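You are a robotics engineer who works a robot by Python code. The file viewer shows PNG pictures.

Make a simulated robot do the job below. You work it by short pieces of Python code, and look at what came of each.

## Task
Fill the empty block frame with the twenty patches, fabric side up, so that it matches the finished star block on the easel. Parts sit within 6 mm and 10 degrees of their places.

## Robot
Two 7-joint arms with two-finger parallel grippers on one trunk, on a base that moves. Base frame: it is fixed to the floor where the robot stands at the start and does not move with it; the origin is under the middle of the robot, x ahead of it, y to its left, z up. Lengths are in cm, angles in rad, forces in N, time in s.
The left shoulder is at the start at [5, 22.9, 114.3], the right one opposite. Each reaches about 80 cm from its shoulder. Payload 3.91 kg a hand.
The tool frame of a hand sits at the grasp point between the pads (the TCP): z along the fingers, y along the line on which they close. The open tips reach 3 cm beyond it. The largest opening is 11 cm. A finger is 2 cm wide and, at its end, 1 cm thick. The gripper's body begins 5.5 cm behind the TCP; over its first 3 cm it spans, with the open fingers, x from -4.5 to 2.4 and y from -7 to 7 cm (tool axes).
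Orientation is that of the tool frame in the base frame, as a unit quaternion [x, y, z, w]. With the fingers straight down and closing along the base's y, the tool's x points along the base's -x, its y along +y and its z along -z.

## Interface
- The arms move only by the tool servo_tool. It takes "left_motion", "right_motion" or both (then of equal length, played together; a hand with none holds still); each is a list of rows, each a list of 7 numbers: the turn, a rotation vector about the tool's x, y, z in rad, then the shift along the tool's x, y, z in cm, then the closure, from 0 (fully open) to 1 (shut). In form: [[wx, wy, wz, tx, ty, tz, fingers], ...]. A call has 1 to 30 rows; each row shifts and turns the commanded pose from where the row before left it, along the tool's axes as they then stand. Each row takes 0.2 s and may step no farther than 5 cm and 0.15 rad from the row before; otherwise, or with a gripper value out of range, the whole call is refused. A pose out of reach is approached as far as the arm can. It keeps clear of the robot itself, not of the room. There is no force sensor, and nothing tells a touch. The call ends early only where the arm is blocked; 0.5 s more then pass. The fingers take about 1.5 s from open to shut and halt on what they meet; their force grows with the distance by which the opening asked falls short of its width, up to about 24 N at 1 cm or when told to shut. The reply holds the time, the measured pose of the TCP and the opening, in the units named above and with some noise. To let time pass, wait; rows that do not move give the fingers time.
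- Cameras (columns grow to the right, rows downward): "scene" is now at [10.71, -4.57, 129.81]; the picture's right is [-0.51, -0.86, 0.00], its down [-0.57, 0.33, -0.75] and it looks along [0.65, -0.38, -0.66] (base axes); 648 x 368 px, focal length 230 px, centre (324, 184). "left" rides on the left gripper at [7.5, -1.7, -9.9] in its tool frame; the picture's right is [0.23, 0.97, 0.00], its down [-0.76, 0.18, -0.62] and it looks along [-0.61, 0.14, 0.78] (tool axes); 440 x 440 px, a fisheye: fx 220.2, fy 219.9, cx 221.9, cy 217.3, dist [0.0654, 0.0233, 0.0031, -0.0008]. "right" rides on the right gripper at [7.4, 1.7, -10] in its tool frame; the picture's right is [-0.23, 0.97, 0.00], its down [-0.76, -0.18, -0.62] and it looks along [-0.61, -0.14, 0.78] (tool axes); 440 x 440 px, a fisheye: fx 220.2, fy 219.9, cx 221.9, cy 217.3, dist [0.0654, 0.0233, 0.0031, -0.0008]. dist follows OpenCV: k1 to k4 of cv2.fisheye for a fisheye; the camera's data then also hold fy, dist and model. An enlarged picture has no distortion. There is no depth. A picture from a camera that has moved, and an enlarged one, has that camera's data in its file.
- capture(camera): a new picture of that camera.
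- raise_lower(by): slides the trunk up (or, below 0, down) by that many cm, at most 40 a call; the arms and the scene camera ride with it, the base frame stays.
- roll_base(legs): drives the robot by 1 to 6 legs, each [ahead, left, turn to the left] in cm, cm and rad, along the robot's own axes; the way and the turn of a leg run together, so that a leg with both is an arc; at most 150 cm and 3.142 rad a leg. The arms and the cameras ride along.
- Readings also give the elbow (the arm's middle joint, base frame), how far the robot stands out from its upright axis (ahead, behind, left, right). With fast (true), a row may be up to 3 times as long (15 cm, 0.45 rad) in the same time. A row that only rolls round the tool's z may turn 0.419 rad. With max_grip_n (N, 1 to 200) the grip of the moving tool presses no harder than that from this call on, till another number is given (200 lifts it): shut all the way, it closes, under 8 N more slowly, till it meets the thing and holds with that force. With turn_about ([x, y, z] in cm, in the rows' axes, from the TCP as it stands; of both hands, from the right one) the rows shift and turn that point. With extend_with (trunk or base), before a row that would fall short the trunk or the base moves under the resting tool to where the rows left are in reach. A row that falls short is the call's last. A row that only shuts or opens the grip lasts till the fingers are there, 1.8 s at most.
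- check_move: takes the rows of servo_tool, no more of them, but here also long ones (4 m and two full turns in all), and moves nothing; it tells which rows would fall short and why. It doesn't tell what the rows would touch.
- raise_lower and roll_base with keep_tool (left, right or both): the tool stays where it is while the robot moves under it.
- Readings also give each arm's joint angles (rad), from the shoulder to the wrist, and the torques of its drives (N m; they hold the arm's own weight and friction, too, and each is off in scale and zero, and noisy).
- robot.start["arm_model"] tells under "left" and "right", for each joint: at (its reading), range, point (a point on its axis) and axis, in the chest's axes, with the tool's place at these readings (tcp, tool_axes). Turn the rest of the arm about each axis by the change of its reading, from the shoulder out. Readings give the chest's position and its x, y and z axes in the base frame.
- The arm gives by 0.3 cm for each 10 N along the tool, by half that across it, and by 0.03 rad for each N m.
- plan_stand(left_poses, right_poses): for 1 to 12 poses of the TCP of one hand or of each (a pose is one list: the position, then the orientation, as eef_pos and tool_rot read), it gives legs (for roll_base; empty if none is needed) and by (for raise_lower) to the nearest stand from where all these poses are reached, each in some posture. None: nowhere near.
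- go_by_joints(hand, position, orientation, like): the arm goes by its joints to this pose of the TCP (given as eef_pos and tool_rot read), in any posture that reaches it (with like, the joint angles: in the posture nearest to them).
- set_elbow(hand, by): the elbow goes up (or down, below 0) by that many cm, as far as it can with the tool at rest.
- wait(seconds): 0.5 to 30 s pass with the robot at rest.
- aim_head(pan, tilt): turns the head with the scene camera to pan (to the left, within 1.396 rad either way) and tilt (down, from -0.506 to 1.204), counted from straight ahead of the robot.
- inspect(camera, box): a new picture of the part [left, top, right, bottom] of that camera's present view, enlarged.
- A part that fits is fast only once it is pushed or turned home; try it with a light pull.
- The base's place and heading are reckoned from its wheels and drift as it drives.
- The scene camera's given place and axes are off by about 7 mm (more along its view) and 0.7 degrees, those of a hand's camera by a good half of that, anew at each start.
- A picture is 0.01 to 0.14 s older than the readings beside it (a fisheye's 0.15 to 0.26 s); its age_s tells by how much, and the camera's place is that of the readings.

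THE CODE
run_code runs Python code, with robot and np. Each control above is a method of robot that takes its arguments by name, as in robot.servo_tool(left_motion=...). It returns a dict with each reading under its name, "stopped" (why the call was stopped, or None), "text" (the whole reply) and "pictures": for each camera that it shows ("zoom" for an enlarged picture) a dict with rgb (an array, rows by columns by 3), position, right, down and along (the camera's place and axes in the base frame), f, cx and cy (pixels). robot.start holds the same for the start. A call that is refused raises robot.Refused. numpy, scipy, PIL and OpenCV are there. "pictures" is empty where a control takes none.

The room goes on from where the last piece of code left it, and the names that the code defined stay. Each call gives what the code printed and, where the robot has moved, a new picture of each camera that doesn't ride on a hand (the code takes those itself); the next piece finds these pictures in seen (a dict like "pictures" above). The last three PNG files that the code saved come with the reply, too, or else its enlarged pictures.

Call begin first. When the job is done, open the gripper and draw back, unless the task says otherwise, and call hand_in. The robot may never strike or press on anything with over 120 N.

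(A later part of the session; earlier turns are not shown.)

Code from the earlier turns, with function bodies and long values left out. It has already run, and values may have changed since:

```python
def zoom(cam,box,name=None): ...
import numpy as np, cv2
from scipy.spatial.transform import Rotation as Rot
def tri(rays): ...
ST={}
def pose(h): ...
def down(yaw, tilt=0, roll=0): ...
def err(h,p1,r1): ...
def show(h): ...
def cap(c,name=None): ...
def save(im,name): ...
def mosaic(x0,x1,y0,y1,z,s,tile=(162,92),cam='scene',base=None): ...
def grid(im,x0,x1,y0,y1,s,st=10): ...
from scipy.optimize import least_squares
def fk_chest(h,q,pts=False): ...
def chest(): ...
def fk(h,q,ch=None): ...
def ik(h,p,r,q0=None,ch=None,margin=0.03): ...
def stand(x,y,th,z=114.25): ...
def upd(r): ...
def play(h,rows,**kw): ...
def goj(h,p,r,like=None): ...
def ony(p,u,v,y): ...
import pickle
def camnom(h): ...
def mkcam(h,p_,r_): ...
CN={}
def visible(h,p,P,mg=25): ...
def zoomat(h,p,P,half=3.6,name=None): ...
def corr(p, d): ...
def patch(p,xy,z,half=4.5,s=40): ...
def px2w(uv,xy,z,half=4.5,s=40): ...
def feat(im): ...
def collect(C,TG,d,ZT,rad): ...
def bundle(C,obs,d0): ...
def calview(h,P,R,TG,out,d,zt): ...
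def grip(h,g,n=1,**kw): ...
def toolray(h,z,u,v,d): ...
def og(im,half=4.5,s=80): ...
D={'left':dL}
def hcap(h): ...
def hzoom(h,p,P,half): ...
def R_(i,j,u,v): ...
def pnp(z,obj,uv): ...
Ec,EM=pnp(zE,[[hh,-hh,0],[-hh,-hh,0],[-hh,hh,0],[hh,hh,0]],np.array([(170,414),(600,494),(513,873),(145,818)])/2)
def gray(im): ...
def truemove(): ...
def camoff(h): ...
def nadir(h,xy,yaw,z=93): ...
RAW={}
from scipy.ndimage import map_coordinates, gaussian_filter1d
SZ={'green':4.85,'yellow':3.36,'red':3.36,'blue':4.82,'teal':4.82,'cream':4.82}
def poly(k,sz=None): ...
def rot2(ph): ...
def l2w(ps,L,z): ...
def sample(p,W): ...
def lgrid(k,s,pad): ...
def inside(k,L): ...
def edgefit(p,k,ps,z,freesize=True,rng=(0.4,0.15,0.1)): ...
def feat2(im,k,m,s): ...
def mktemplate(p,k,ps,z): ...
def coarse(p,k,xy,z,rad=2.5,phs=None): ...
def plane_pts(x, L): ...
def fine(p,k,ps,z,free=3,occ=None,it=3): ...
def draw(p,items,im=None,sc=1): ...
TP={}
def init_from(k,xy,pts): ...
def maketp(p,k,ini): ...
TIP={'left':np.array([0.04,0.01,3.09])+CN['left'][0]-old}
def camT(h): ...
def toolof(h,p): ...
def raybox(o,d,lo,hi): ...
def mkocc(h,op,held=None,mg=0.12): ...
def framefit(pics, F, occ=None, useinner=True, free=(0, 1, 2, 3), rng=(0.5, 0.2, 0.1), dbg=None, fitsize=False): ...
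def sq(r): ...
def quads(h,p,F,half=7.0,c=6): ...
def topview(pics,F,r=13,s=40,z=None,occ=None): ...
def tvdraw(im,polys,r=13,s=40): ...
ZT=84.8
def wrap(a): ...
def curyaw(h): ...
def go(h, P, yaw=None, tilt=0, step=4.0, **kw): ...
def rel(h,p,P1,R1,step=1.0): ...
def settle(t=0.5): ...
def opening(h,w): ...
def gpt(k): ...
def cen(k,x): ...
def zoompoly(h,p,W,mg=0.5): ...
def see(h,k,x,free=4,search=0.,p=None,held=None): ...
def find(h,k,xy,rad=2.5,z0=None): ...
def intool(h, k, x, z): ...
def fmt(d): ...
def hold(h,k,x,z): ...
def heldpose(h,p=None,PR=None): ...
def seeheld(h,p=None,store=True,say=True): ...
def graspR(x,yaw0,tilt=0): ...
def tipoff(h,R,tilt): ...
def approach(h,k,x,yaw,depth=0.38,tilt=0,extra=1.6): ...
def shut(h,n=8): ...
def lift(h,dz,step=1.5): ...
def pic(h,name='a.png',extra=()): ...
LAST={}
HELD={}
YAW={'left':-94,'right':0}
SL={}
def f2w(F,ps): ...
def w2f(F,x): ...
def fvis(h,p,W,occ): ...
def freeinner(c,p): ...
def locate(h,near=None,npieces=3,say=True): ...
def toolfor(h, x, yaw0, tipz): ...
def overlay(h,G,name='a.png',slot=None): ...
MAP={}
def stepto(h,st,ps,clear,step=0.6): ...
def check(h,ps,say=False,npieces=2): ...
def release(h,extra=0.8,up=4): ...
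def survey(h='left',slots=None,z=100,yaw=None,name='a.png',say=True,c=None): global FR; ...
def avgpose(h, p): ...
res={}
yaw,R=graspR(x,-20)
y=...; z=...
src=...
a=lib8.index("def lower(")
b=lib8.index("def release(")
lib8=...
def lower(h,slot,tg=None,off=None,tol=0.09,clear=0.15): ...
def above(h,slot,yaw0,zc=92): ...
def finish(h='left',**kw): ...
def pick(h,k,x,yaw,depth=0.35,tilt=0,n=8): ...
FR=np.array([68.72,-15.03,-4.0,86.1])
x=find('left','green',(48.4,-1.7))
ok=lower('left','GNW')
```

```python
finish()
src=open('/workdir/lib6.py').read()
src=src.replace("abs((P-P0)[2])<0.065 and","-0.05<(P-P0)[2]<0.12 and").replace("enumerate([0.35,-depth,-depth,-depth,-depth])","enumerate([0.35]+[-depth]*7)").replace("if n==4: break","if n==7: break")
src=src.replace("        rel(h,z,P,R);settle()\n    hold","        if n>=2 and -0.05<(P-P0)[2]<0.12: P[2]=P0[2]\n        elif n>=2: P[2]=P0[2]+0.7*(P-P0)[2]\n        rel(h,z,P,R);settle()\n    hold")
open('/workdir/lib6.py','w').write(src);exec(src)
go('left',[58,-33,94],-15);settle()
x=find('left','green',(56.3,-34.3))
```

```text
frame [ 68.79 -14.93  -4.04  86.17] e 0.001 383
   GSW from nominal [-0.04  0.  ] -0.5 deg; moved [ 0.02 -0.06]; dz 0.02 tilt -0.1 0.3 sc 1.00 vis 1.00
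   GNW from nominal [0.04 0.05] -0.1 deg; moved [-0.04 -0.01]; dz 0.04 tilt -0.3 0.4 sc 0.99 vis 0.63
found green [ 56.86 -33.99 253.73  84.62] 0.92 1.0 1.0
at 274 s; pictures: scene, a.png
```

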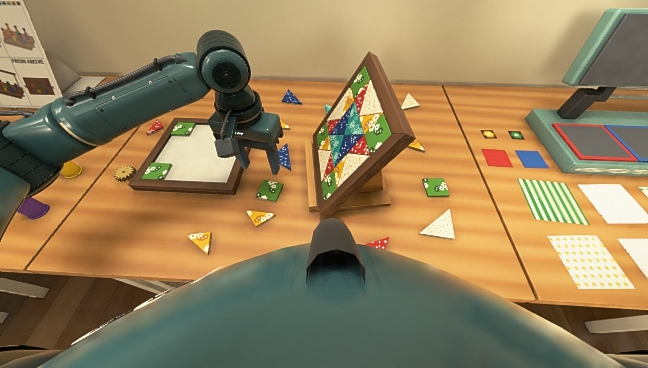

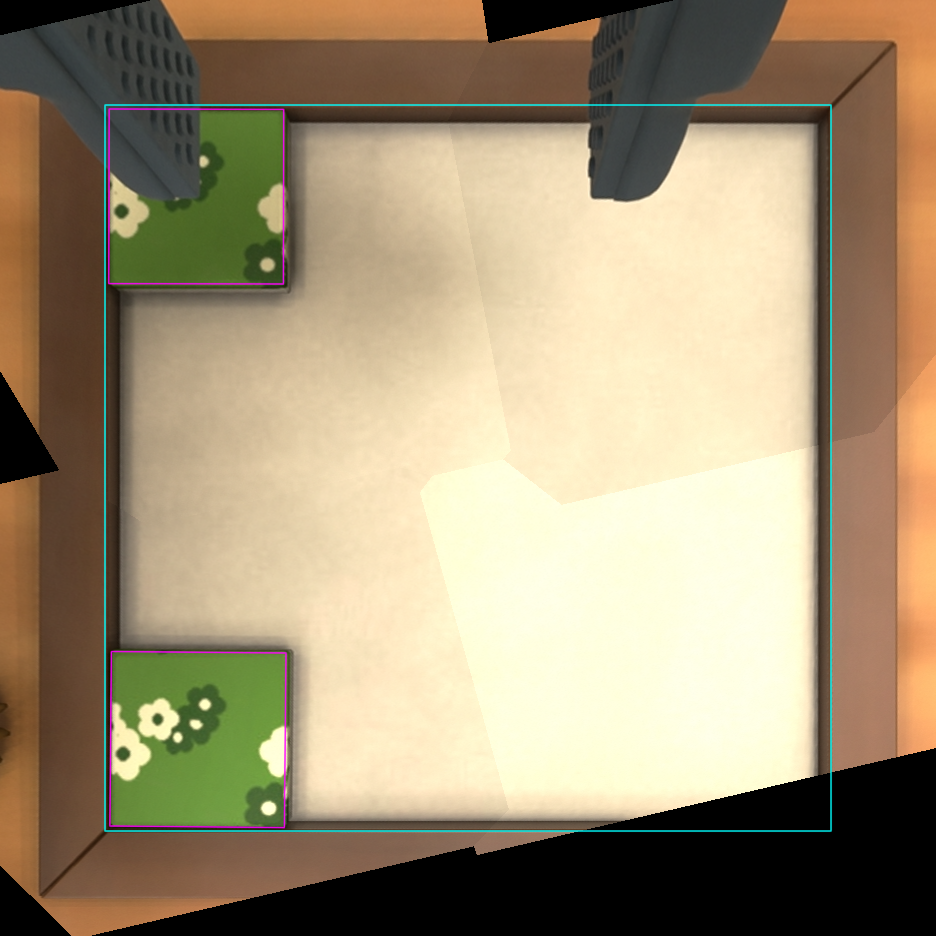

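```python
pick('left','green',x,-106)
above('left','GNE',-4);show('left')
ok=lower('left','GNE');print(ok);overlay('left',LAST['F'],'b.png')
if ok:
    slot,l=LAST['placed'];MAP[slot]=l[:3];release('left');opening('left',11.05);survey(z=103)
```

```text
to go [ 0.06  0.09 -1.45] deg 0.3 sc 1.00 z 84.73
  to go [-0.01  0.1  -0.62] deg 0.2 sc 0.99 z 84.71
  to go [ 0.13 -0.04  0.05] deg 0.2 sc 0.99 z 84.71
  held x -0.01 y -0.02 depth 0.38 ang -179.77 ta -0.13 tb 0.18 sc 0.99 0.99 open 4.83
  held x -0.01 y -0.02 depth 0.37 ang -179.74 ta -0.10 tb 0.13 sc 0.99 0.99 open 4.83
left [ 75.47 -22.92  90.76] ypr [-4.  -0.2  0.2] open 4.83 q [1.309, 0.538, -1.216, 1.094, 1.265, -1.655, 0.454]
  held x -0.00 y -0.02 depth 0.39 ang -179.77 ta -0.01 tb 0.17 sc 0.99 0.99 open 4.83
  frame [ 68.73 -14.99  -4.28  86.31] e 0.013 [(0, 0, 32, -0.006), (0, 1, 28, 0.012), (0, 3, 31, 0.016), (1, 3, 32, -0.047)]
    GNW [ 0.01 -0.11  0.26 -0.03]
  off [-0.02 -0.17] 0.1 deg; tips 1.44 top 1.83 tilt 0.1 0.4 | F [ 68.73 -14.99  -4.28  86.31] {'GNW': [0.01, -0.11]}
  off [ 0.07 -0.05] 0.1 deg; tips 0.83 top 1.19 tilt 0.1 0.4 | F [ 68.77 -14.98  -4.21  86.29] {'GNW': [0.01, -0.1]}
  off [-0.03 -0.07] 0.1 deg; tips 0.13 top 0.51 tilt -0.3 -0.1 | F [ 68.78 -15.01  -4.31  86.25] {'GNW': [-0.0, -0.14]}
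  off [ 0.03 -0.  ] -0.3 deg; tips 0.18 top 0.54 tilt -0.0 -0.1 | F [ 68.76 -14.89  -4.27  86.19] {'GNW': [0.01, -0.11]}
True
frame [ 68.63 -15.02  -4.04  86.05] e 0.000 408
   GSW from nominal [-0.05  0.01] -0.5 deg; moved [-0.01  0.  ]; dz 0.04 tilt 0.1 0.4 sc 1.00 vis 1.00
   GNW from nominal [0.05 0.07] -0.1 deg; moved [0.   0.02]; dz 0.07 tilt -0.3 0.4 sc 0.99 vis 1.00
   GNE from nominal [ 0.04 -0.01] -0.2 deg; moved [-0.08  0.07]; dz 0.04 tilt -0.0 0.1 sc 1.00 vis 0.96
at 298 s; pictures: scene, b.png, a.png
```

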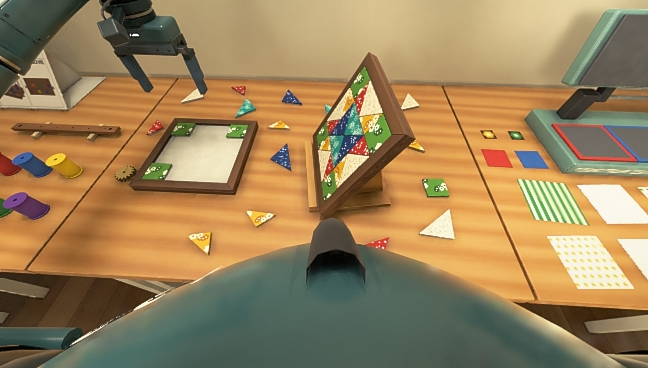

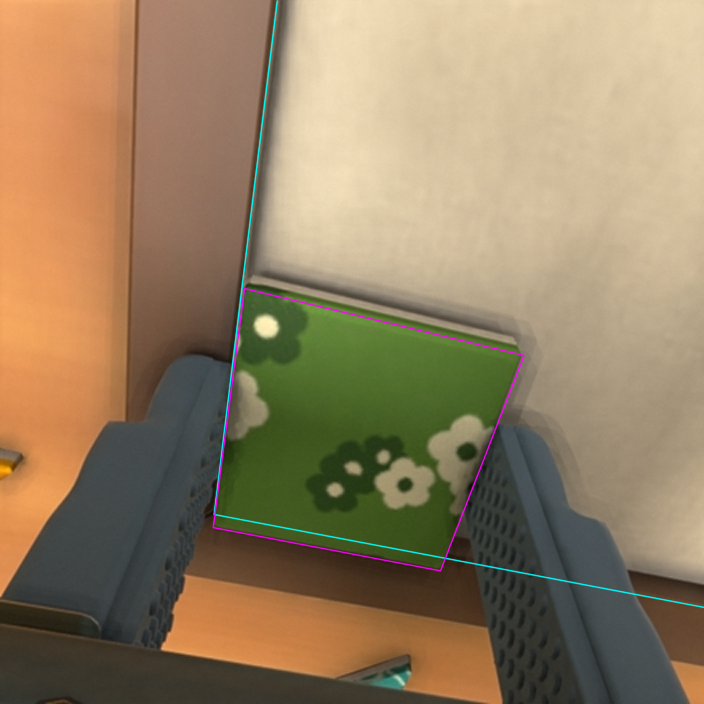

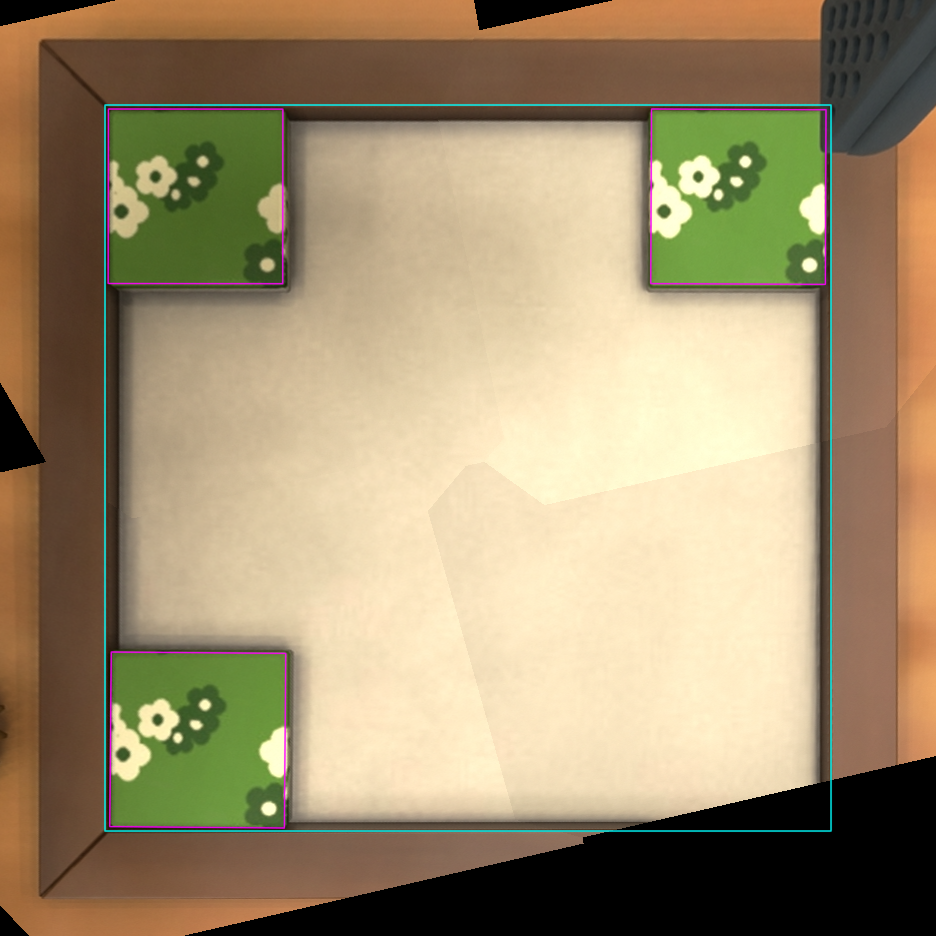

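```python
go('left',[55,5,106],0)
like=[1.8,1.3,-1.5,2.1,1.8,-1.8,0.85]
q,e=ik('right',[44,-90,111],down(0),q0=like);print(q,e)
r=goj('right',[44,-90,111],down(0),q);show('right');print(r['text'])
YAW['right']=0
go('right',[58,-76,100],0);settle();show('right');print(ST['right_elbow'])
p=cap('right');save(cv2.resize(p['rgb'],None,fx=2,fy=2,interpolation=cv2.INTER_CUBIC),'a.png')
```

```text
[ 0.97214859  1.70061898 -0.4677084   2.0565726   1.89312533 -1.97713
  0.44429   ] 0.0018622188096212838
right [ 44.08 -89.92 110.99] ypr [-0.1  0.   0. ] open 10.99 q [0.895, 1.7, -0.389, 2.046, 1.897, -1.979, 0.445]
t: 306.4
left_eef_pos: [55.18, 4.84, 105.74]
left_tool_rot: [-0.001, 1.0, 0.0, -0.001]
left_opening: 10.97
left_joint angles: [1.456, 1.47, -1.103, 1.604, 1.573, -1.925, 0.152]
left_joint torques: [6.34, 0.4, 4.43, 0.5, -0.03, 0.12, -0.07]
left_elbow: [27.09, 6.8, 114.23]
right_eef_pos: [44.08, -89.92, 110.99]
right_tool_rot: [0.001, 1.0, 0.0, 0.0]
right_opening: 10.99
right_joint angles: [0.895, 1.7, -0.389, 2.046, 1.897, -1.979, 0.445]
right_joint torques: [4.72, 6.83, 4.79, -1.38, 0.06, 0.08, -0.03]
right_elbow: [18.66, -99.96, 117.5]
trunk travel left (down, up): [-36.3, 14.0]
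robot x, y, heading: [16.06, -46.24, -0.019]
stands out: [42.6, 29.5, 58.9, 60.0]
chest position: [16.02, -46.16, 114.01]
chest axes: [[0.9998, -0.02, 0.0001], [0.02, 0.9998, 0.0], [-0.0001, 0.0, 1.0]]
head pan, tilt: [0.0, 0.948]
right [ 57.9  -75.95  99.92] ypr [-0.1  0.   0. ] open 10.99 q [1.278, 1.047, -1.063, 1.922, 1.517, -1.857, 0.812]
[36.5, -95.54, 110.54]
at 309 s; pictures: scene, a.png
```

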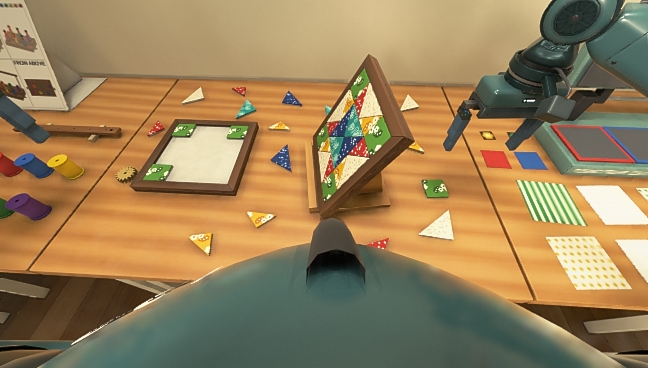

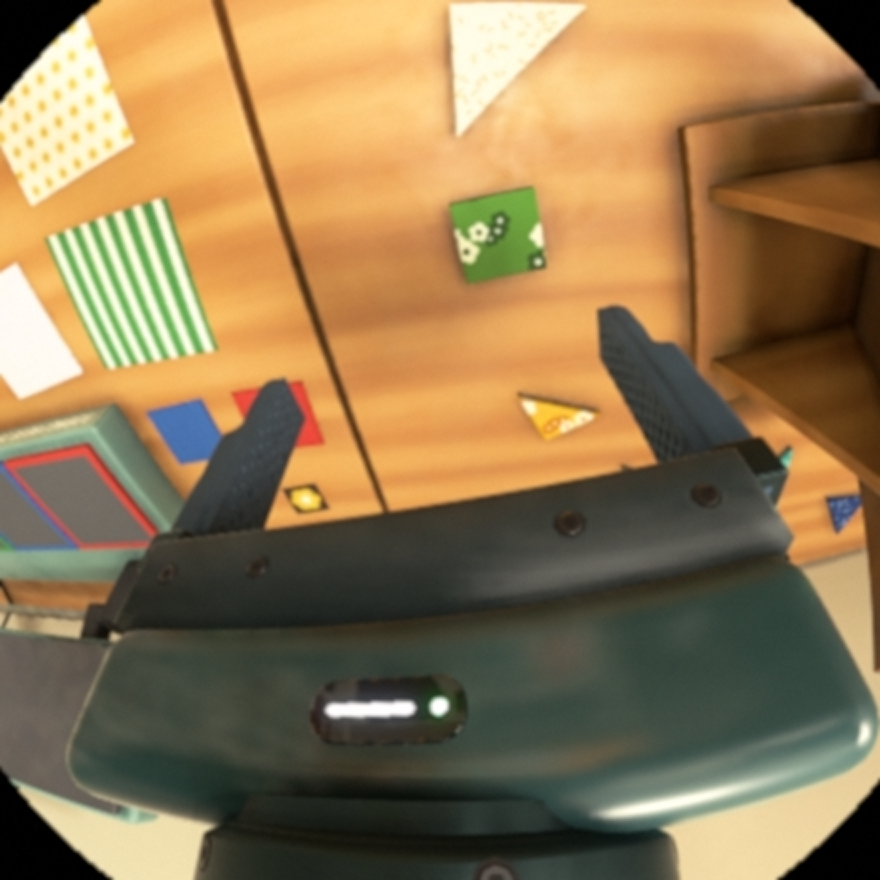

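```python
D['right']=np.zeros(6);TIP['right']=np.array([0,0,3.05])
RV=[]
def rview(P,yaw,tilt=0):
    go('right',P,yaw,tilt);settle()
    p=cap('right');z=zoomat('right',p,[*gxy,ZT],5.0)
    ps,sc=coarse(z,'green',gxy,ZT,2.2,phs=RV[0]['x'][2]+np.arange(-8,9,4.) if RV else None)
    x,s2,fr=fine(z,'green',ps,ZT,6,mkocc('right',11,mg=.5));print(P,yaw,tilt,x.round(2),round(sc,2),round(s2,2),round(fr,2))
    RV.append(dict(z=z,x=x,pose=pose('right'),p=p,sc=s2,fr=fr))
gxy=[56.3,-71.3]
for P,yaw,tilt in [([58,-75,98],0,0),([58,-73,91],0,0),([60,-73,93],0,-20),([56,-74,92],0,20),([57,-73,92],45,0),([56,-72.5,91],90,0),([57,-72,96],90,20),([56,-73,93],130,0),([57,-76,92],-45,0),([56,-77,92],-90,0),([57,-79,94],-90,-20),([60,-73,91],20,0)]:
    rview(P,yaw,tilt)
save(np.vstack([np.hstack([cv2.resize(v['z']['rgb'],(220,220)) for v in RV[i:i+6]]) for i in(0,6)]),'a.png')
FZ=[]
for w in (9,6.1,3.9,1.1):
    opening('right',w);settle();z=zoom('right',[135,115,315,265]) if w>7 else zoom('right',[165,125,285,245]);FZ.append((ST['right_opening'],z))
opening('right',11.05)
save(np.vstack([np.hstack([cv2.resize(f[1]['rgb'],None,fx=1.5,fy=1.5,interpolation=cv2.INTER_CUBIC) for f in FZ[i:i+2]]) for i in (0,2)]),'b.png')
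```

```text
[58, -75, 98] 0 0 [ 57.11 -72.56 180.14  84.5    0.     0.  ] 0.98 1.0 1.0
[58, -73, 91] 0 0 [ 57.22 -72.56 180.19  84.35   0.     0.  ] 0.94 1.0 1.0
[60, -73, 93] 0 -20 [ 5.7470e+01 -7.2570e+01  1.8015e+02  8.4530e+01  0.0000e+00  1.0000e-02] 0.95 0.99 1.0
[56, -74, 92] 0 20 [ 5.6990e+01 -7.2420e+01  1.8022e+02  8.4470e+01  1.0000e-02 -0.0000e+00] 0.96 1.0 1.0
[57, -73, 92] 45 0 [ 57.28 -72.45 180.15  84.37   0.     0.  ] 0.95 1.0 1.0
[56, -72.5, 91] 90 0 [ 57.38 -72.36 180.25  84.4   -0.     0.  ] 0.94 1.0 1.0
[57, -72, 96] 90 20 [ 5.734e+01 -7.256e+01  1.802e+02  8.442e+01  1.000e-02 -0.000e+00] 0.96 1.0 1.0
[56, -73, 93] 130 0 [ 57.4  -72.21 180.16  84.32  -0.    -0.  ] 0.94 1.0 1.0
[57, -76, 92] -45 0 [ 57.08 -72.47 180.22  84.3   -0.     0.  ] 0.95 1.0 1.0
[56, -77, 92] -90 0 [ 57.05 -72.24 180.29  84.45   0.    -0.  ] 0.96 1.0 1.0
[57, -79, 94] -90 -20 [ 56.99 -72.26 180.19  84.33   0.    -0.  ] 0.94 1.0 1.0
[60, -73, 91] 20 0 [ 5.7270e+01 -7.2660e+01  1.8011e+02  8.4360e+01  1.0000e-02  1.0000e-02] 0.95 1.0 1.0
at 345 s; pictures: scene, a.png, b.png
```

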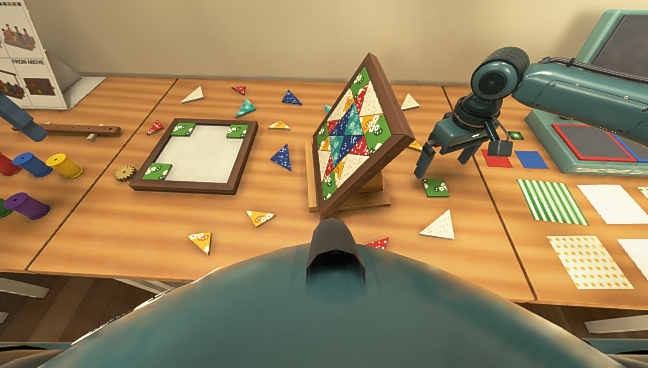

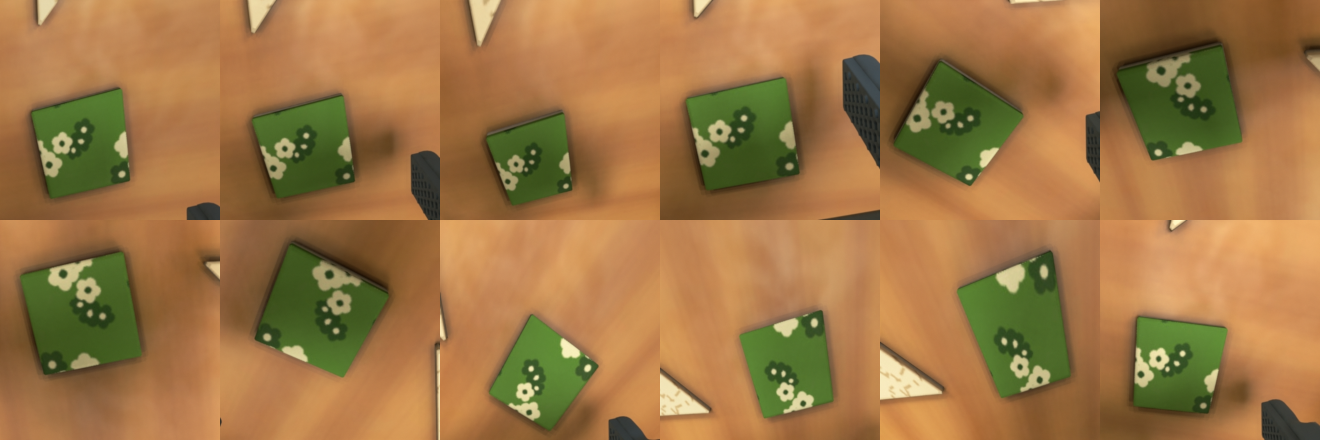

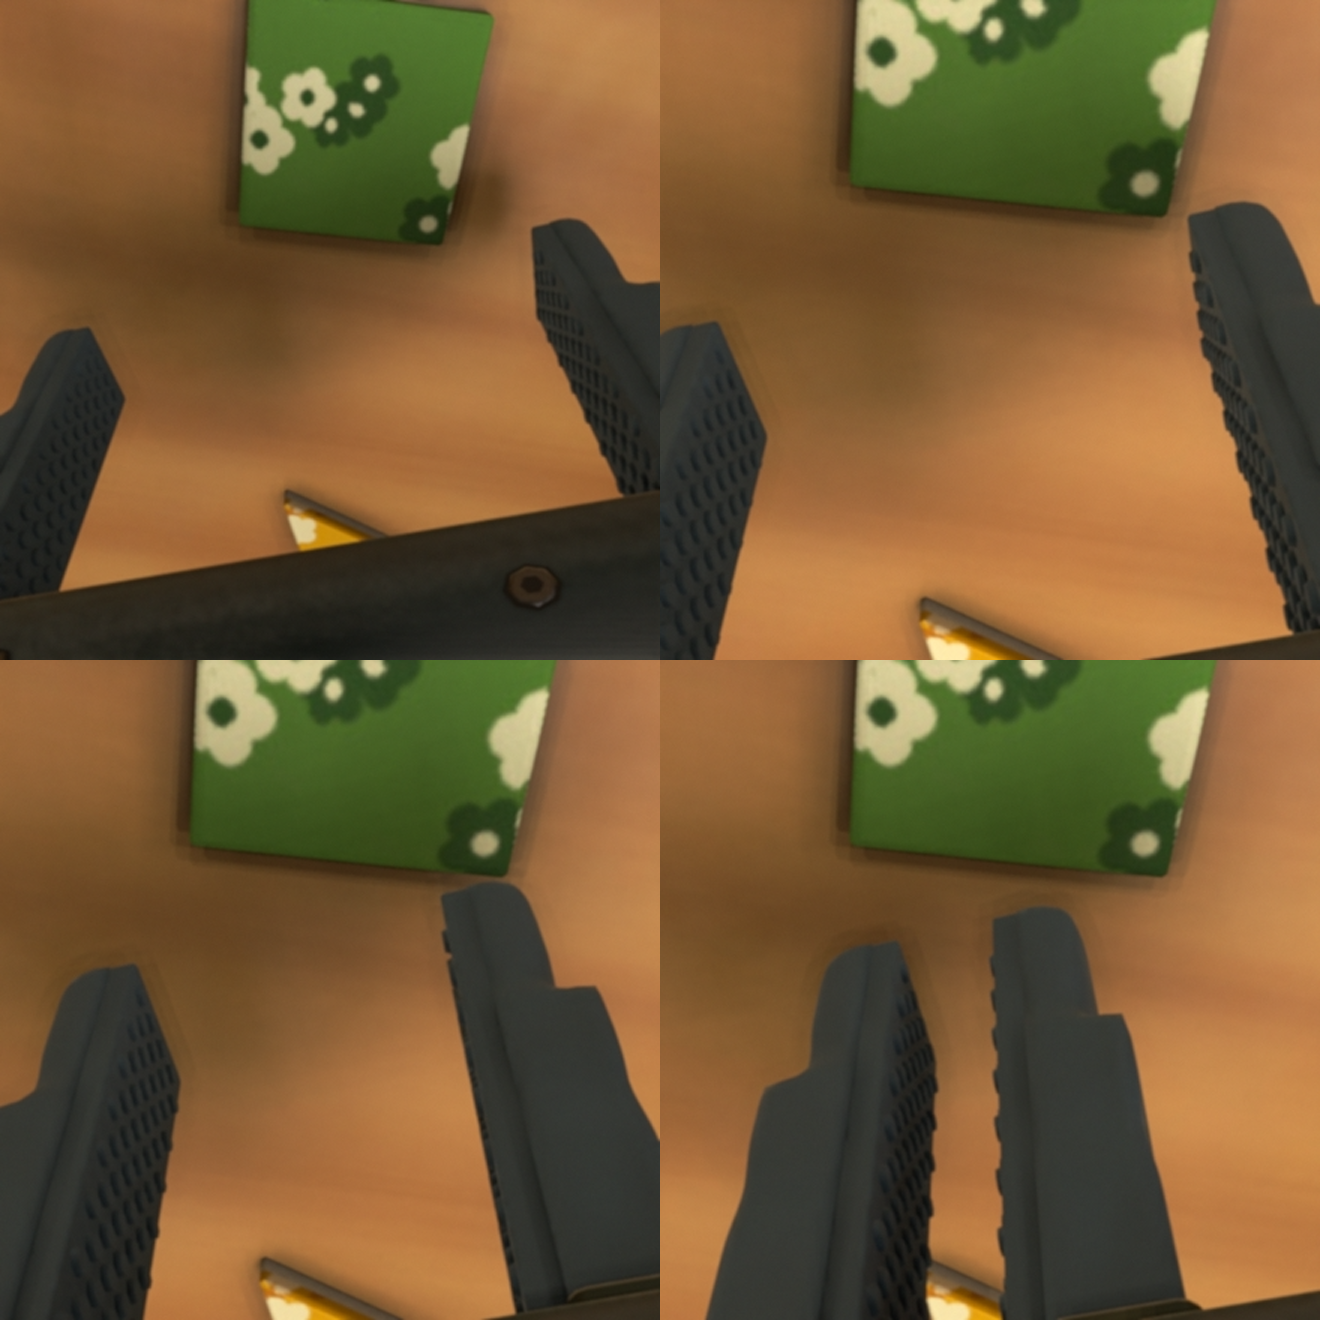

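```python
ts=np.array([c['pose'][1].inv().apply(c['p']['position']-c['pose'][0]) for c in RV])
Ms=Rot.from_matrix([c['pose'][1].inv().as_matrix()@np.array([c['p']['right'],c['p']['down'],c['p']['along']]).T for c in RV])
CN['right']=(ts.mean(0),Ms.mean().as_matrix());print(ts.mean(0))
def camfit(V,h):
    data=[]
    for v in V:
        z=v['z'];A=np.array([z['right'],z['down'],z['along']]).T
        o=(z['position']+v['pose'][0]+v['pose'][1].apply(CN[h][0]))/2
        data.append((o,A,(plane_pts(v['x'],np.array([[0,0],[1.,0],[0,1.]]))-z['position'])@A))
    def f(y):
        r=[];Rd=Rot.from_rotvec(y[:3]).as_matrix()
        for o,A,c in data:
            W=o+(y[3:6]+c@Rd.T)@A.T;a=W[1]-W[0];b=W[2]-W[0]
            r+=list((W[0]-y[6:9])/.06)+[wrap(np.degrees(np.arctan2(a[1],a[0]))-y[9])/.12,a[2]/.005,b[2]/.005]
        return np.r_[r,(y[8]-84.76)/.05]
    s=least_squares(f,np.r_[np.zeros(6),V[0]['x'][:2],84.76,V[0]['x'][2]]);print(s.x.round(4),s.fun.std());return s.x[:6]
D['right']=camfit(RV,'right')
for nm,sg,uvs in [('Lnear',-1,[(90,327),(57,322),(136,304),(238,281)]),('Lfar',-1,[(126,400),(107,436),(181,421),None]),('Rnear',1,[(531,228),(528,215),(441,234),(334,258)])]:
    rs=[]
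    for (op,z),uv in zip(FZ,uvs):
        if uv is None: continue
        o,dd=toolray('right',z,(uv[0]+.5)/1.5-.5,(uv[1]+.5)/1.5-.5,D['right']);rs.append((o-np.array([0,sg*op/2,0]),dd))
    print(nm,tri(rs));o,dd=rs[1];print('  at z=3.05',o+dd*(3.05-o[2])/dd[2])
```

```text
[ 7.36710053  1.68408953 -9.92251488]
[-3.100000e-03 -7.600000e-03  1.340000e-02  2.480000e-01  2.059000e-01
 -3.182000e-01  5.724970e+01 -7.233340e+01  8.478580e+01  1.793353e+02] 0.6298813792307443
Lnear (array([ 0.91022103, -0.10165396,  3.0728664 ]), [0.01, 0.01, 0.02, 0.01])
  at z=3.05 [ 0.92105836 -0.0986566   3.05      ]
Lfar (array([-0.889838  , -0.03387945,  2.87392687]), [0.01, 0.01, 0.0])
  at z=3.05 [-0.98531692 -0.10458085  3.05      ]
Rnear (array([0.86893197, 0.08732177, 3.12788091]), [0.02, 0.0, 0.02, 0.02])
  at z=3.05 [0.90297652 0.07816933 3.05      ]
at 345 s; pictures: none, as the robot has not moved
```

```python
TIP['right']=np.array([-0.04,-0.01,3.1])
lib10='''
def easel_pts(Ec,EM):
    g=np.linspace(-12.2,12.2,25);A=np.array([[a,b,c] for a in g for b in g for c in(0,-2.3)])@EM.T+Ec
    ex=EM[:,0];ey=np.cross([0,0,1],ex);ey=ey*np.sign(ey@EM[:,1]);b=Ec.copy();b[2]=84
    Bs=np.array([b+ex*a+ey*c+[0,0,z] for a in np.linspace(-10.6,10.6,15) for c in np.linspace(-8.5,10.5,15) for z in(1.5,)])
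    St=np.array([b+ex*a+ey*(3+t*6)+[0,0,15*(1-t)+1] for a in(-6,6) for t in np.linspace(0,1,15)])
    return np.r_[A,Bs,St]
def segd(P,a,b):
    t=np.clip((P-a)@(b-a)/((b-a)@(b-a)),0,1);return np.linalg.norm(P-a-t[:,None]*(b-a),axis=1).min()
def boxd(P,p,R,lo,hi):
    L=R.inv().apply(P-p);return np.linalg.norm(np.maximum(np.maximum(np.array(lo)-L,L-np.array(hi)),0),axis=1).min()
def clr(h,q=None,ch=None):
    q=ST[h+'_joint angles'] if q is None else q
    p,R,J=fk(h,q,ch);P=EP
    d=dict(upper=segd(P,J[1],J[3])-6.5,fore=segd(P,J[3],J[5])-5.5,wrist=segd(P,J[5],p+R.apply([0,0,-10]))-5.5,body=boxd(P,p,R,[-4.5,-7.3,-11],[3,7.3,-5.5]),cam=boxd(P,p,R,[2,-4.5,-16],[11,4.5,-7.5]),fing=boxd(P,p,R,[-1.2,-5,-5.5],[1.2,5,3.1]))
    return {k:round(float(v),1) for k,v in d.items()}
def predict(h,pts,ch=None,q=None,say=True):
    q=np.array(ST[h+'_joint angles']) if q is None else q
    for P,yaw,*t in pts:
        q,e=ik(h,P,down(yaw,*t),q,ch);c=clr(h,q,ch)
        if say: print(np.round(P,1),yaw,t,'err %.1f'%e,q.round(2),'elbow',fk(h,q,ch)[2][3].round(0),c)
    return q
'''
open('/workdir/lib10.py','w').write(lib10);exec(lib10)
EP=easel_pts(Ec,EM)
for zc in(114.1,127):
    print(zc);ch=stand(16.06,-46.2,-0.02,zc)
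    predict('right',[([57,-72,88],0),([57,-72,100],0),([57,-72,114],0),([56,-52,114],45),([56,-34,114],90),([56,-34,100],90),([56,-34,88],90),([45,-42,88],90),([46,-70,88],0),([69,-70,88],0)],ch)
```

```text
114.1
[ 57 -72  88] 0 [] err 0.0 [ 1.34  1.02 -1.53  1.96  1.4  -1.48  0.93] elbow [ 38. -95. 110.] {'upper': 24.4, 'fore': 7.4, 'wrist': 7.3, 'body': 7.5, 'cam': 8.0, 'fing': 5.4}
[ 57 -72 100] 0 [] err 0.0 [ 1.56  1.02 -1.4   1.98  1.63 -1.73  0.95] elbow [ 38. -95. 114.] {'upper': 24.6, 'fore': 12.9, 'wrist': 8.0, 'body': 5.3, 'cam': 8.0, 'fing': 7.7}
[ 57 -72 114] 0 [] err 0.0 [ 1.87  0.92 -1.34  1.8   1.88 -1.98  0.94] elbow [ 39. -93. 121.] {'upper': 24.6, 'fore': 24.4, 'wrist': 16.8, 'body': 14.5, 'cam': 17.6, 'fing': 9.3}
[ 56 -52 114] 45 [] err 0.0 [ 1.85  0.38 -1.31  1.68  1.89 -1.9   0.59] elbow [ 49. -79. 123.] {'upper': 17.7, 'fore': 17.0, 'wrist': 12.4, 'body': 12.6, 'cam': 14.6, 'fing': 4.0}
[ 56 -34 114] 90 [] err 0.0 [ 1.89 -0.19 -1.32  1.15  1.79 -1.86 -0.18] elbow [ 49. -62. 124.] {'upper': 10.8, 'fore': 12.1, 'wrist': 23.3, 'body': 23.3, 'cam': 18.8, 'fing': 20.6}
[ 56 -34 100] 90 [] err 0.0 [ 1.65 -0.14 -1.51  1.35  1.64 -1.64 -0.1 ] elbow [ 51. -64. 117.] {'upper': 5.0, 'fore': 4.8, 'wrist': 16.0, 'body': 16.2, 'cam': 10.5, 'fing': 13.3}
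[ 56 -34  88] 90 [] err 0.0 [ 1.46 -0.14 -1.68  1.33  1.49 -1.46 -0.1 ] elbow [ 51. -63. 111.] {'upper': -0.4, 'fore': -2.6, 'wrist': 9.6, 'body': 9.4, 'cam': 4.4, 'fing': 6.9}
[ 45 -42  88] 90 [] err 0.0 [ 1.46  0.11 -1.72  1.96  1.41 -1.47  0.28] elbow [ 51. -71. 110.] {'upper': 5.9, 'fore': -2.9, 'wrist': 4.6, 'body': 3.9, 'cam': 0.2, 'fing': 0.7}
[ 46 -70  88] 0 [] err 0.0 [ 1.43  1.16 -1.71  2.38  1.33 -1.43  1.22] elbow [ 34. -97. 112.] {'upper': 25.5, 'fore': 5.8, 'wrist': 5.7, 'body': 6.0, 'cam': 8.8, 'fing': 5.9}
[ 69 -70  88] 0 [] err 0.0 [ 1.45  0.69 -1.62  1.42  1.5  -1.44  0.71] elbow [ 45. -88. 111.] {'upper': 19.9, 'fore': 6.3, 'wrist': 6.3, 'body': 6.5, 'cam': 6.6, 'fing': 4.4}
127
[ 57 -72  88] 0 [] err 0.0 [ 1.1   0.92 -1.62  1.77  1.19 -1.23  0.91] elbow [ 38. -93. 118.] {'upper': 27.7, 'fore': 7.4, 'wrist': 7.3, 'body': 7.5, 'cam': 8.0, 'fing': 5.4}
[ 57 -72 100] 0 [] err 0.0 [ 1.3   1.01 -1.51  1.96  1.38 -1.47  0.93] elbow [ 38. -95. 122.] {'upper': 29.4, 'fore': 12.9, 'wrist': 8.0, 'body': 5.3, 'cam': 8.0, 'fing': 7.7}
[ 57 -72 114] 0 [] err 0.0 [ 1.56  1.01 -1.35  1.97  1.64 -1.76  0.95] elbow [ 38. -95. 127.] {'upper': 30.2, 'fore': 24.5, 'wrist': 16.8, 'body': 14.5, 'cam': 17.6, 'fing': 9.3}
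[ 56 -52 114] 45 [] err 0.0 [ 1.58  0.43 -1.39  1.85  1.63 -1.74  0.63] elbow [ 49. -81. 128.] {'upper': 23.1, 'fore': 19.2, 'wrist': 12.4, 'body': 12.6, 'cam': 14.6, 'fing': 4.0}
[ 56 -34 114] 90 [] err 0.0 [ 1.62 -0.14 -1.43  1.34  1.59 -1.71 -0.1 ] elbow [ 51. -63. 129.] {'upper': 16.1, 'fore': 17.0, 'wrist': 23.3, 'body': 23.3, 'cam': 18.8, 'fing': 20.6}
[ 56 -34 100] 90 [] err 0.0 [ 1.4  -0.14 -1.63  1.33  1.41 -1.49 -0.11] elbow [ 51. -63. 122.] {'upper': 9.3, 'fore': 8.6, 'wrist': 16.0, 'body': 16.2, 'cam': 10.5, 'fing': 13.3}
[ 56 -34  88] 90 [] err 0.0 [ 1.2  -0.19 -1.78  1.12  1.29 -1.3  -0.2 ] elbow [ 49. -62. 116.] {'upper': 3.2, 'fore': 1.5, 'wrist': 9.6, 'body': 9.4, 'cam': 4.4, 'fing': 6.9}
[ 45 -42  88] 90 [] err 0.0 [ 1.18  0.1  -1.87  1.77  1.11 -1.35  0.2 ] elbow [ 49. -71. 115.] {'upper': 7.8, 'fore': -0.4, 'wrist': 4.6, 'body': 3.9, 'cam': 0.2, 'fing': 0.7}
[ 46 -70  88] 0 [] err 0.0 [ 1.06  1.05 -1.75  2.16  0.98 -1.22  1.21] elbow [ 35. -95. 118.] {'upper': 29.5, 'fore': 5.8, 'wrist': 5.7, 'body': 6.0, 'cam': 8.8, 'fing': 5.9}
[ 69 -70  88] 0 [] err 0.0 [ 1.17  0.59 -1.56  1.21  1.33 -1.26  0.64] elbow [ 45. -85. 117.] {'upper': 21.4, 'fore': 6.3, 'wrist': 6.3, 'body': 6.5, 'cam': 6.6, 'fing': 4.4}
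at 345 s; pictures: none, as the robot has not moved
```

```python
for ch in (stand(16.06,-46.2,-0.02,124),stand(16.06,-36,-0.02,124),stand(14,-24,-0.02,120)):
    print(ch[0])
    for P,yaw in(([47,-12,88],60),([55,-33,88],60),([47,-3,88],60)):
        for q0 in([1.3,0.1,-1.6,1.4,1.4,-1.4,0],[1.8,-0.1,-2.4,1.3,1.0,-1.0,0]):
            predict('right',[(P,yaw)],ch,np.array(q0))
```

```text
[ 16.06 -46.2  124.  ]
[ 47 -12  88] 60 [] err 10.7 [ 0.94 -0.37 -1.57  1.2   0.92 -1.22  0.5 ] elbow [ 44. -57. 107.] {'upper': 0.2, 'fore': 1.2, 'wrist': 17.9, 'body': 16.2, 'cam': 12.4, 'fing': 18.9}
[ 47 -12  88] 60 [] err 10.7 [ 0.94 -0.37 -1.57  1.2   0.92 -1.22  0.5 ] elbow [ 44. -57. 107.] {'upper': 0.2, 'fore': 1.2, 'wrist': 17.9, 'body': 16.2, 'cam': 12.4, 'fing': 18.9}
[ 55 -33  88] 60 [] err 0.0 [ 1.2  -0.2  -1.7   1.19  1.25 -1.39  0.37] elbow [ 49. -62. 113.] {'upper': 1.0, 'fore': -0.4, 'wrist': 10.2, 'body': 8.3, 'cam': 5.0, 'fing': 5.7}
[ 55 -33  88] 60 [] err 0.0 [ 1.44 -0.26 -2.02  1.19  1.61 -1.14  0.41] elbow [ 50. -60. 119.] {'upper': 6.1, 'fore': 4.8, 'wrist': 10.2, 'body': 8.3, 'cam': 5.0, 'fing': 5.7}
[47 -3 88] 60 [] err 17.6 [ 0.89 -0.37 -1.57  1.19  0.86 -1.02  0.51] elbow [ 43. -57. 106.] {'upper': 0.9, 'fore': 1.9, 'wrist': 19.1, 'body': 17.8, 'cam': 13.9, 'fing': 21.2}
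[47 -3 88] 60 [] err 17.6 [ 0.89 -0.37 -1.57  1.19  0.86 -1.02  0.51] elbow [ 43. -57. 106.] {'upper': 0.9, 'fore': 1.9, 'wrist': 19.1, 'body': 17.8, 'cam': 13.9, 'fing': 21.2}
[ 16.06 -36.   124.  ]
[ 47 -12  88] 60 [] err 3.2 [ 0.98 -0.37 -1.57  1.19  0.97 -1.46  0.5 ] elbow [ 44. -46. 108.] {'upper': 5.5, 'fore': 6.5, 'wrist': 25.0, 'body': 22.9, 'cam': 19.1, 'fing': 25.1}
[ 47 -12  88] 60 [] err 3.2 [ 0.98 -0.37 -1.57  1.19  0.97 -1.46  0.5 ] elbow [ 44. -46. 108.] {'upper': 5.5, 'fore': 6.5, 'wrist': 25.0, 'body': 22.9, 'cam': 19.1, 'fing': 25.1}
[ 55 -33  88] 60 [] err 0.0 [ 1.21  0.14 -1.7   1.55  1.22 -1.39  0.4 ] elbow [ 49. -62. 113.] {'upper': 0.9, 'fore': -0.5, 'wrist': 10.2, 'body': 8.3, 'cam': 5.0, 'fing': 5.7}
[ 55 -33  88] 60 [] err 0.0 [ 1.56  0.02 -2.12  1.55  1.57 -1.02  0.47] elbow [ 52. -58. 123.] {'upper': 9.3, 'fore': 7.4, 'wrist': 10.2, 'body': 8.3, 'cam': 5.0, 'fing': 5.7}
[47 -3 88] 60 [] err 9.8 [ 0.95 -0.37 -1.57  1.2   0.93 -1.24  0.5 ] elbow [ 44. -46. 108.] {'upper': 5.4, 'fore': 6.4, 'wrist': 26.7, 'body': 25.5, 'cam': 20.9, 'fing': 28.3}
[47 -3 88] 60 [] err 9.8 [ 0.95 -0.37 -1.57  1.2   0.93 -1.24  0.5 ] elbow [ 44. -46. 108.] {'upper': 5.4, 'fore': 6.4, 'wrist': 26.7, 'body': 25.5, 'cam': 20.9, 'fing': 28.3}
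[ 14 -24 120]
[ 47 -12  88] 60 [] err 0.0 [ 1.25 -0.12 -1.68  1.52  1.25 -1.49  0.6 ] elbow [ 48. -42. 110.] {'upper': 8.9, 'fore': 9.9, 'wrist': 28.0, 'body': 25.8, 'cam': 22.2, 'fing': 27.3}
[ 47 -12  88] 60 [] err 0.0 [ 1.59 -0.21 -2.01  1.52  1.61 -1.13  0.66] elbow [ 49. -39. 120.] {'upper': 15.8, 'fore': 17.0, 'wrist': 28.0, 'body': 25.8, 'cam': 22.2, 'fing': 27.3}
[ 55 -33  88] 60 [] err 0.0 [ 1.29  0.51 -1.65  1.8   1.28 -1.42  0.25] elbow [ 45. -61. 112.] {'upper': 1.5, 'fore': 0.2, 'wrist': 10.2, 'body': 8.3, 'cam': 5.0, 'fing': 5.7}
[ 55 -33  88] 60 [] err 0.0 [ 1.64  0.42 -2.08  1.8   1.52 -1.09  0.31] elbow [ 47. -59. 121.] {'upper': 7.8, 'fore': 6.4, 'wrist': 10.2, 'body': 8.3, 'cam': 5.0, 'fing': 5.7}
[47 -3 88] 60 [] err 1.0 [ 1.13 -0.37 -1.57  1.19  1.13 -1.53  0.5 ] elbow [ 44. -34. 108.] {'upper': 14.8, 'fore': 15.8, 'wrist': 35.4, 'body': 33.4, 'cam': 29.2, 'fing': 35.6}
[47 -3 88] 60 [] err 1.0 [ 1.13 -0.37 -1.57  1.19  1.13 -1.53  0.5 ] elbow [ 44. -34. 108.] {'upper': 14.8, 'fore': 15.8, 'wrist': 35.4, 'body': 33.4, 'cam': 29.2, 'fing': 35.6}
at 345 s; pictures: none, as the robot has not moved
```

```python
upd(robot.raise_lower(by=5));print(ST['chest position'])
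xy=(47,-70.5)
p=nadir('right',xy,0,94);show('right');print(clr('right'))
RAW['cream']=(hzoom('right',p,[*xy,ZT],6),xy)
save(patch(RAW['cream'][0],xy,ZT,6,60)[0],'a.png')
go('right',[57.3,-72.3,93],0);settle()
x=find('right','green',(57.25,-72.3))
pick('right','green',x,0,depth=0.5);print(clr('right'))
pic('right','b.png');
```

```text
[16.14, -46.22, 119.23]
right [ 54.28 -72.44  94.03] ypr [ 0.5 -0.5 -0.2] open 10.99 q [1.333, 1.093, -1.508, 2.086, 1.396, -1.494, 0.967]
{'upper': 26.6, 'fore': 9.4, 'wrist': 7.6, 'body': 5.6, 'cam': 8.3, 'fing': 7.9}
found green [ 57.26 -72.28 179.33  84.77] 0.97 1.0 1.0
  to go [ 0.05 -0.06 -1.61] deg 0.5 sc 1.00 z 84.74
  to go [-0.04 -0.08 -0.94] deg 0.4 sc 0.99 z 84.69
  to go [-0.01  0.1   0.06] deg 0.2 sc 0.99 z 84.83
  held x 0.02 y -0.00 depth 0.56 ang 0.34 ta -0.07 tb -0.06 sc 0.99 1.00 open 4.85
  held x 0.02 y 0.00 depth 0.57 ang 0.35 ta -0.13 tb -0.02 sc 0.99 1.00 open 4.85
{'upper': 25.7, 'fore': 8.0, 'wrist': 7.7, 'body': 7.5, 'cam': 8.1, 'fing': 5.9}
at 358 s; pictures: scene, a.png, b.png
```

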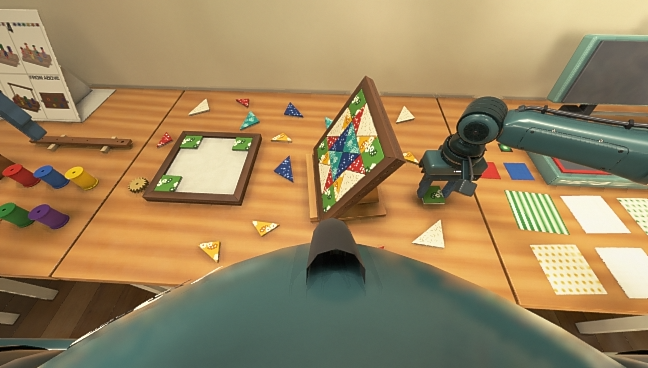

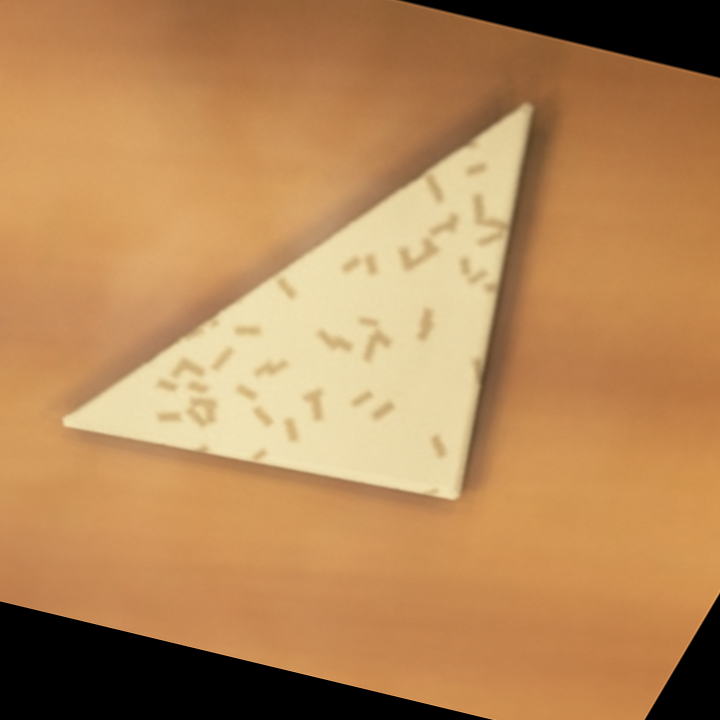

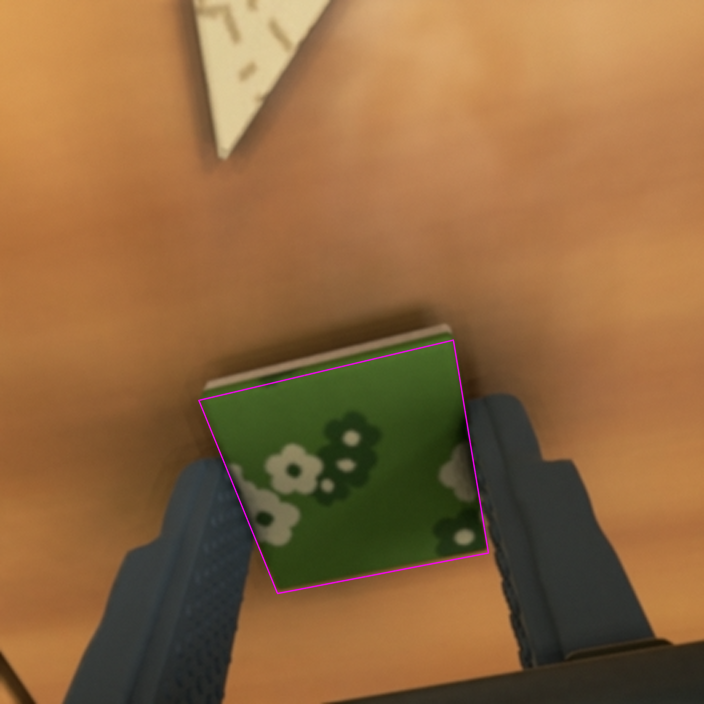

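```python
maketp(RAW['cream'][0],'cream',init_from('cream',RAW['cream'][1],[(458,500),(533,98),(58,425)]))
def basepos(): return np.array(ST['robot x, y, heading'])
def drive(x,y,th):
    b=basepos();d=rot2(-np.degrees(b[2]))@(np.array([x,y])-b[:2]);dt=th-b[2]
    legs=[[float(d[0]),float(d[1]),0.0]] if np.linalg.norm(d)>0.3 else []
    if abs(dt)>0.02: legs.append([0,0,float(dt)])
    r=upd(robot.roll_base(legs=legs))
    for h in YAW: YAW[h]+=np.degrees(basepos()[2]-b[2]);YAW[h]=curyaw(h)
    print('base',basepos(),'chest z',ST['chest position'][2])
    if r.get('stopped') or ST['short']: raise RuntimeError('base stopped')
go('right',[56,-74,102],0,step=3);go('right',[52,-72,116],30,step=3);print(clr('right'))
drive(16,-22,-0.02)
show('right');show('left');seeheld('right');print(clr('right'))
predict('right',[([48,-30,116],60),([47,-13,110],80),([47,-13,98],80),([47,-13,88],80)]);
```

```text
cream z 84.79 [  48.64   -69.42  -145.648    4.821]
{'upper': 27.3, 'fore': 26.1, 'wrist': 18.3, 'body': 15.8, 'cam': 20.4, 'fing': 10.4}
base [ 15.85  -21.97   -0.022] chest z 119.33
right [ 51.36 -47.74 116.08] ypr [29.8 -0.2 -0.3] open 4.85 q [1.831, 1.056, -1.323, 2.061, 1.918, -1.922, 0.539]
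left [ 55.22  29.27 110.81] ypr [-0.2  0.   0. ] open 10.97 q [1.325, 1.464, -0.967, 1.606, 1.559, -1.93, 0.152]
  held x 0.02 y -0.00 depth 0.56 ang 0.39 ta -0.03 tb 0.04 sc 0.99 1.00 open 4.85
{'upper': 18.7, 'fore': 17.9, 'wrist': 15.9, 'body': 14.8, 'cam': 17.0, 'fing': 7.6}
[ 48 -30 116] 60 [] err 0.0 [ 1.85  0.51 -1.31  2.05  1.98 -1.8   0.54] elbow [ 47. -59. 127.] {'upper': 14.1, 'fore': 15.3, 'wrist': 28.2, 'body': 25.7, 'cam': 23.3, 'fing': 23.7}
[ 47 -13 110] 80 [] err 0.0 [ 1.77 -0.03 -1.44  1.73  1.79 -1.66  0.36] elbow [ 51. -43. 126.] {'upper': 17.0, 'fore': 18.6, 'wrist': 39.7, 'body': 38.9, 'cam': 33.8, 'fing': 35.0}
[ 47 -13  98] 80 [] err 0.0 [ 1.59 -0.03 -1.66  1.77  1.57 -1.48  0.38] elbow [ 51. -43. 120.] {'upper': 13.1, 'fore': 14.1, 'wrist': 32.1, 'body': 31.1, 'cam': 27.1, 'fing': 29.2}
[ 47 -13  88] 80 [] err 0.0 [ 1.43 -0.06 -1.84  1.7   1.39 -1.33  0.37] elbow [ 51. -42. 114.] {'upper': 10.8, 'fore': 11.8, 'wrist': 27.1, 'body': 26.6, 'cam': 20.9, 'fing': 27.7}
at 364 s; pictures: scene, 855_zoom.png
```

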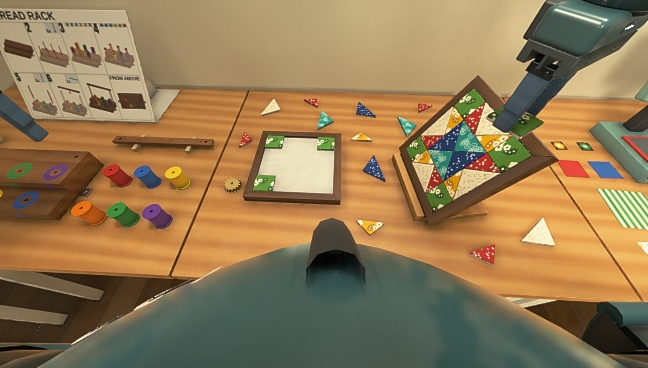

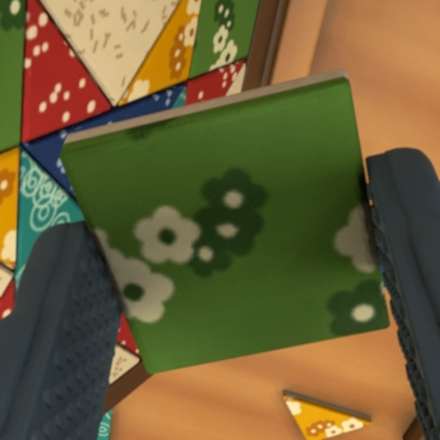

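```python
def gochk(h,P,yaw=None,tilt=0,step=4,mn=2.0):
    yaw=curyaw(h) if yaw is None else yaw
    p0=pose(h)[0];y0=curyaw(h);q=np.array(ST[h+'_joint angles']);n=int(max(2,np.linalg.norm(np.array(P)-p0)/4,abs(yaw-y0)/25));worst=99
    for a in np.linspace(0,1,n+1)[1:]:
        q,e=ik(h,p0+a*(np.array(P)-p0),down(y0+a*(yaw-y0),tilt*a),q,margin=0.005);c=clr(h,q);worst=min(worst,min(c.values()))
        if min(c.values())<mn: raise RuntimeError('too near the easel %s at %.2f'%(c,a))
    if e>0.5: print('  (model: end pose short by %.1f)'%e)
    go(h,P,yaw,tilt,step);return min(worst,min(clr(h).values()))
def putdown(h,xy,yaw,tilt=0):
    k,T=HELD[h];R=down(yaw,tilt);c=R.apply(T[0]+poly(k).mean(0)[0]*(T[1]-T[0]))
    P=np.r_[np.array(xy)-c[:2],ZT-c[2]]
    print('  clear',gochk(h,P+[0,0,8],yaw,tilt),gochk(h,P+[0,0,1.0],yaw,tilt,2));settle()
    for n in range(3):
        y,z=seeheld(h,say=False);zt=y[3]+avgpose(h,z)[2]-toolof(h,z)[0][2];print('  top above rest %.2f'%(zt-ZT))
        if zt-ZT<0.17: break
        lift(h,-(zt-ZT-0.06),0.4);settle()
    release(h,1.4,5);settle()
    x=see(h,k,np.r_[y[:3],ZT],4,search=0.7);print('  lies at',x[0][:4].round(2),round(x[1],2))
    return x[0]
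print(gochk('right',[48,-30,116],60),gochk('right',[47,-13,108],80));print(ST['right_elbow'])
x=putdown('right',(47.5,-12),88)
print(gochk('right',[47,-14,110],70),gochk('right',[48,-30,117],45),gochk('right',[46,-55,117],10))
```

```text
11.2 14.6
[50.5, -42.1, 125.75]
  clear 13.3 12.1
  top above rest 1.18
  top above rest 0.03
  lies at [ 47.38 -11.94 -92.4   84.85] 1.0
13.7 15.3 7.4
at 380 s; pictures: scene, 863_zoom.png, 867_zoom.png, 873_zoom.png
```

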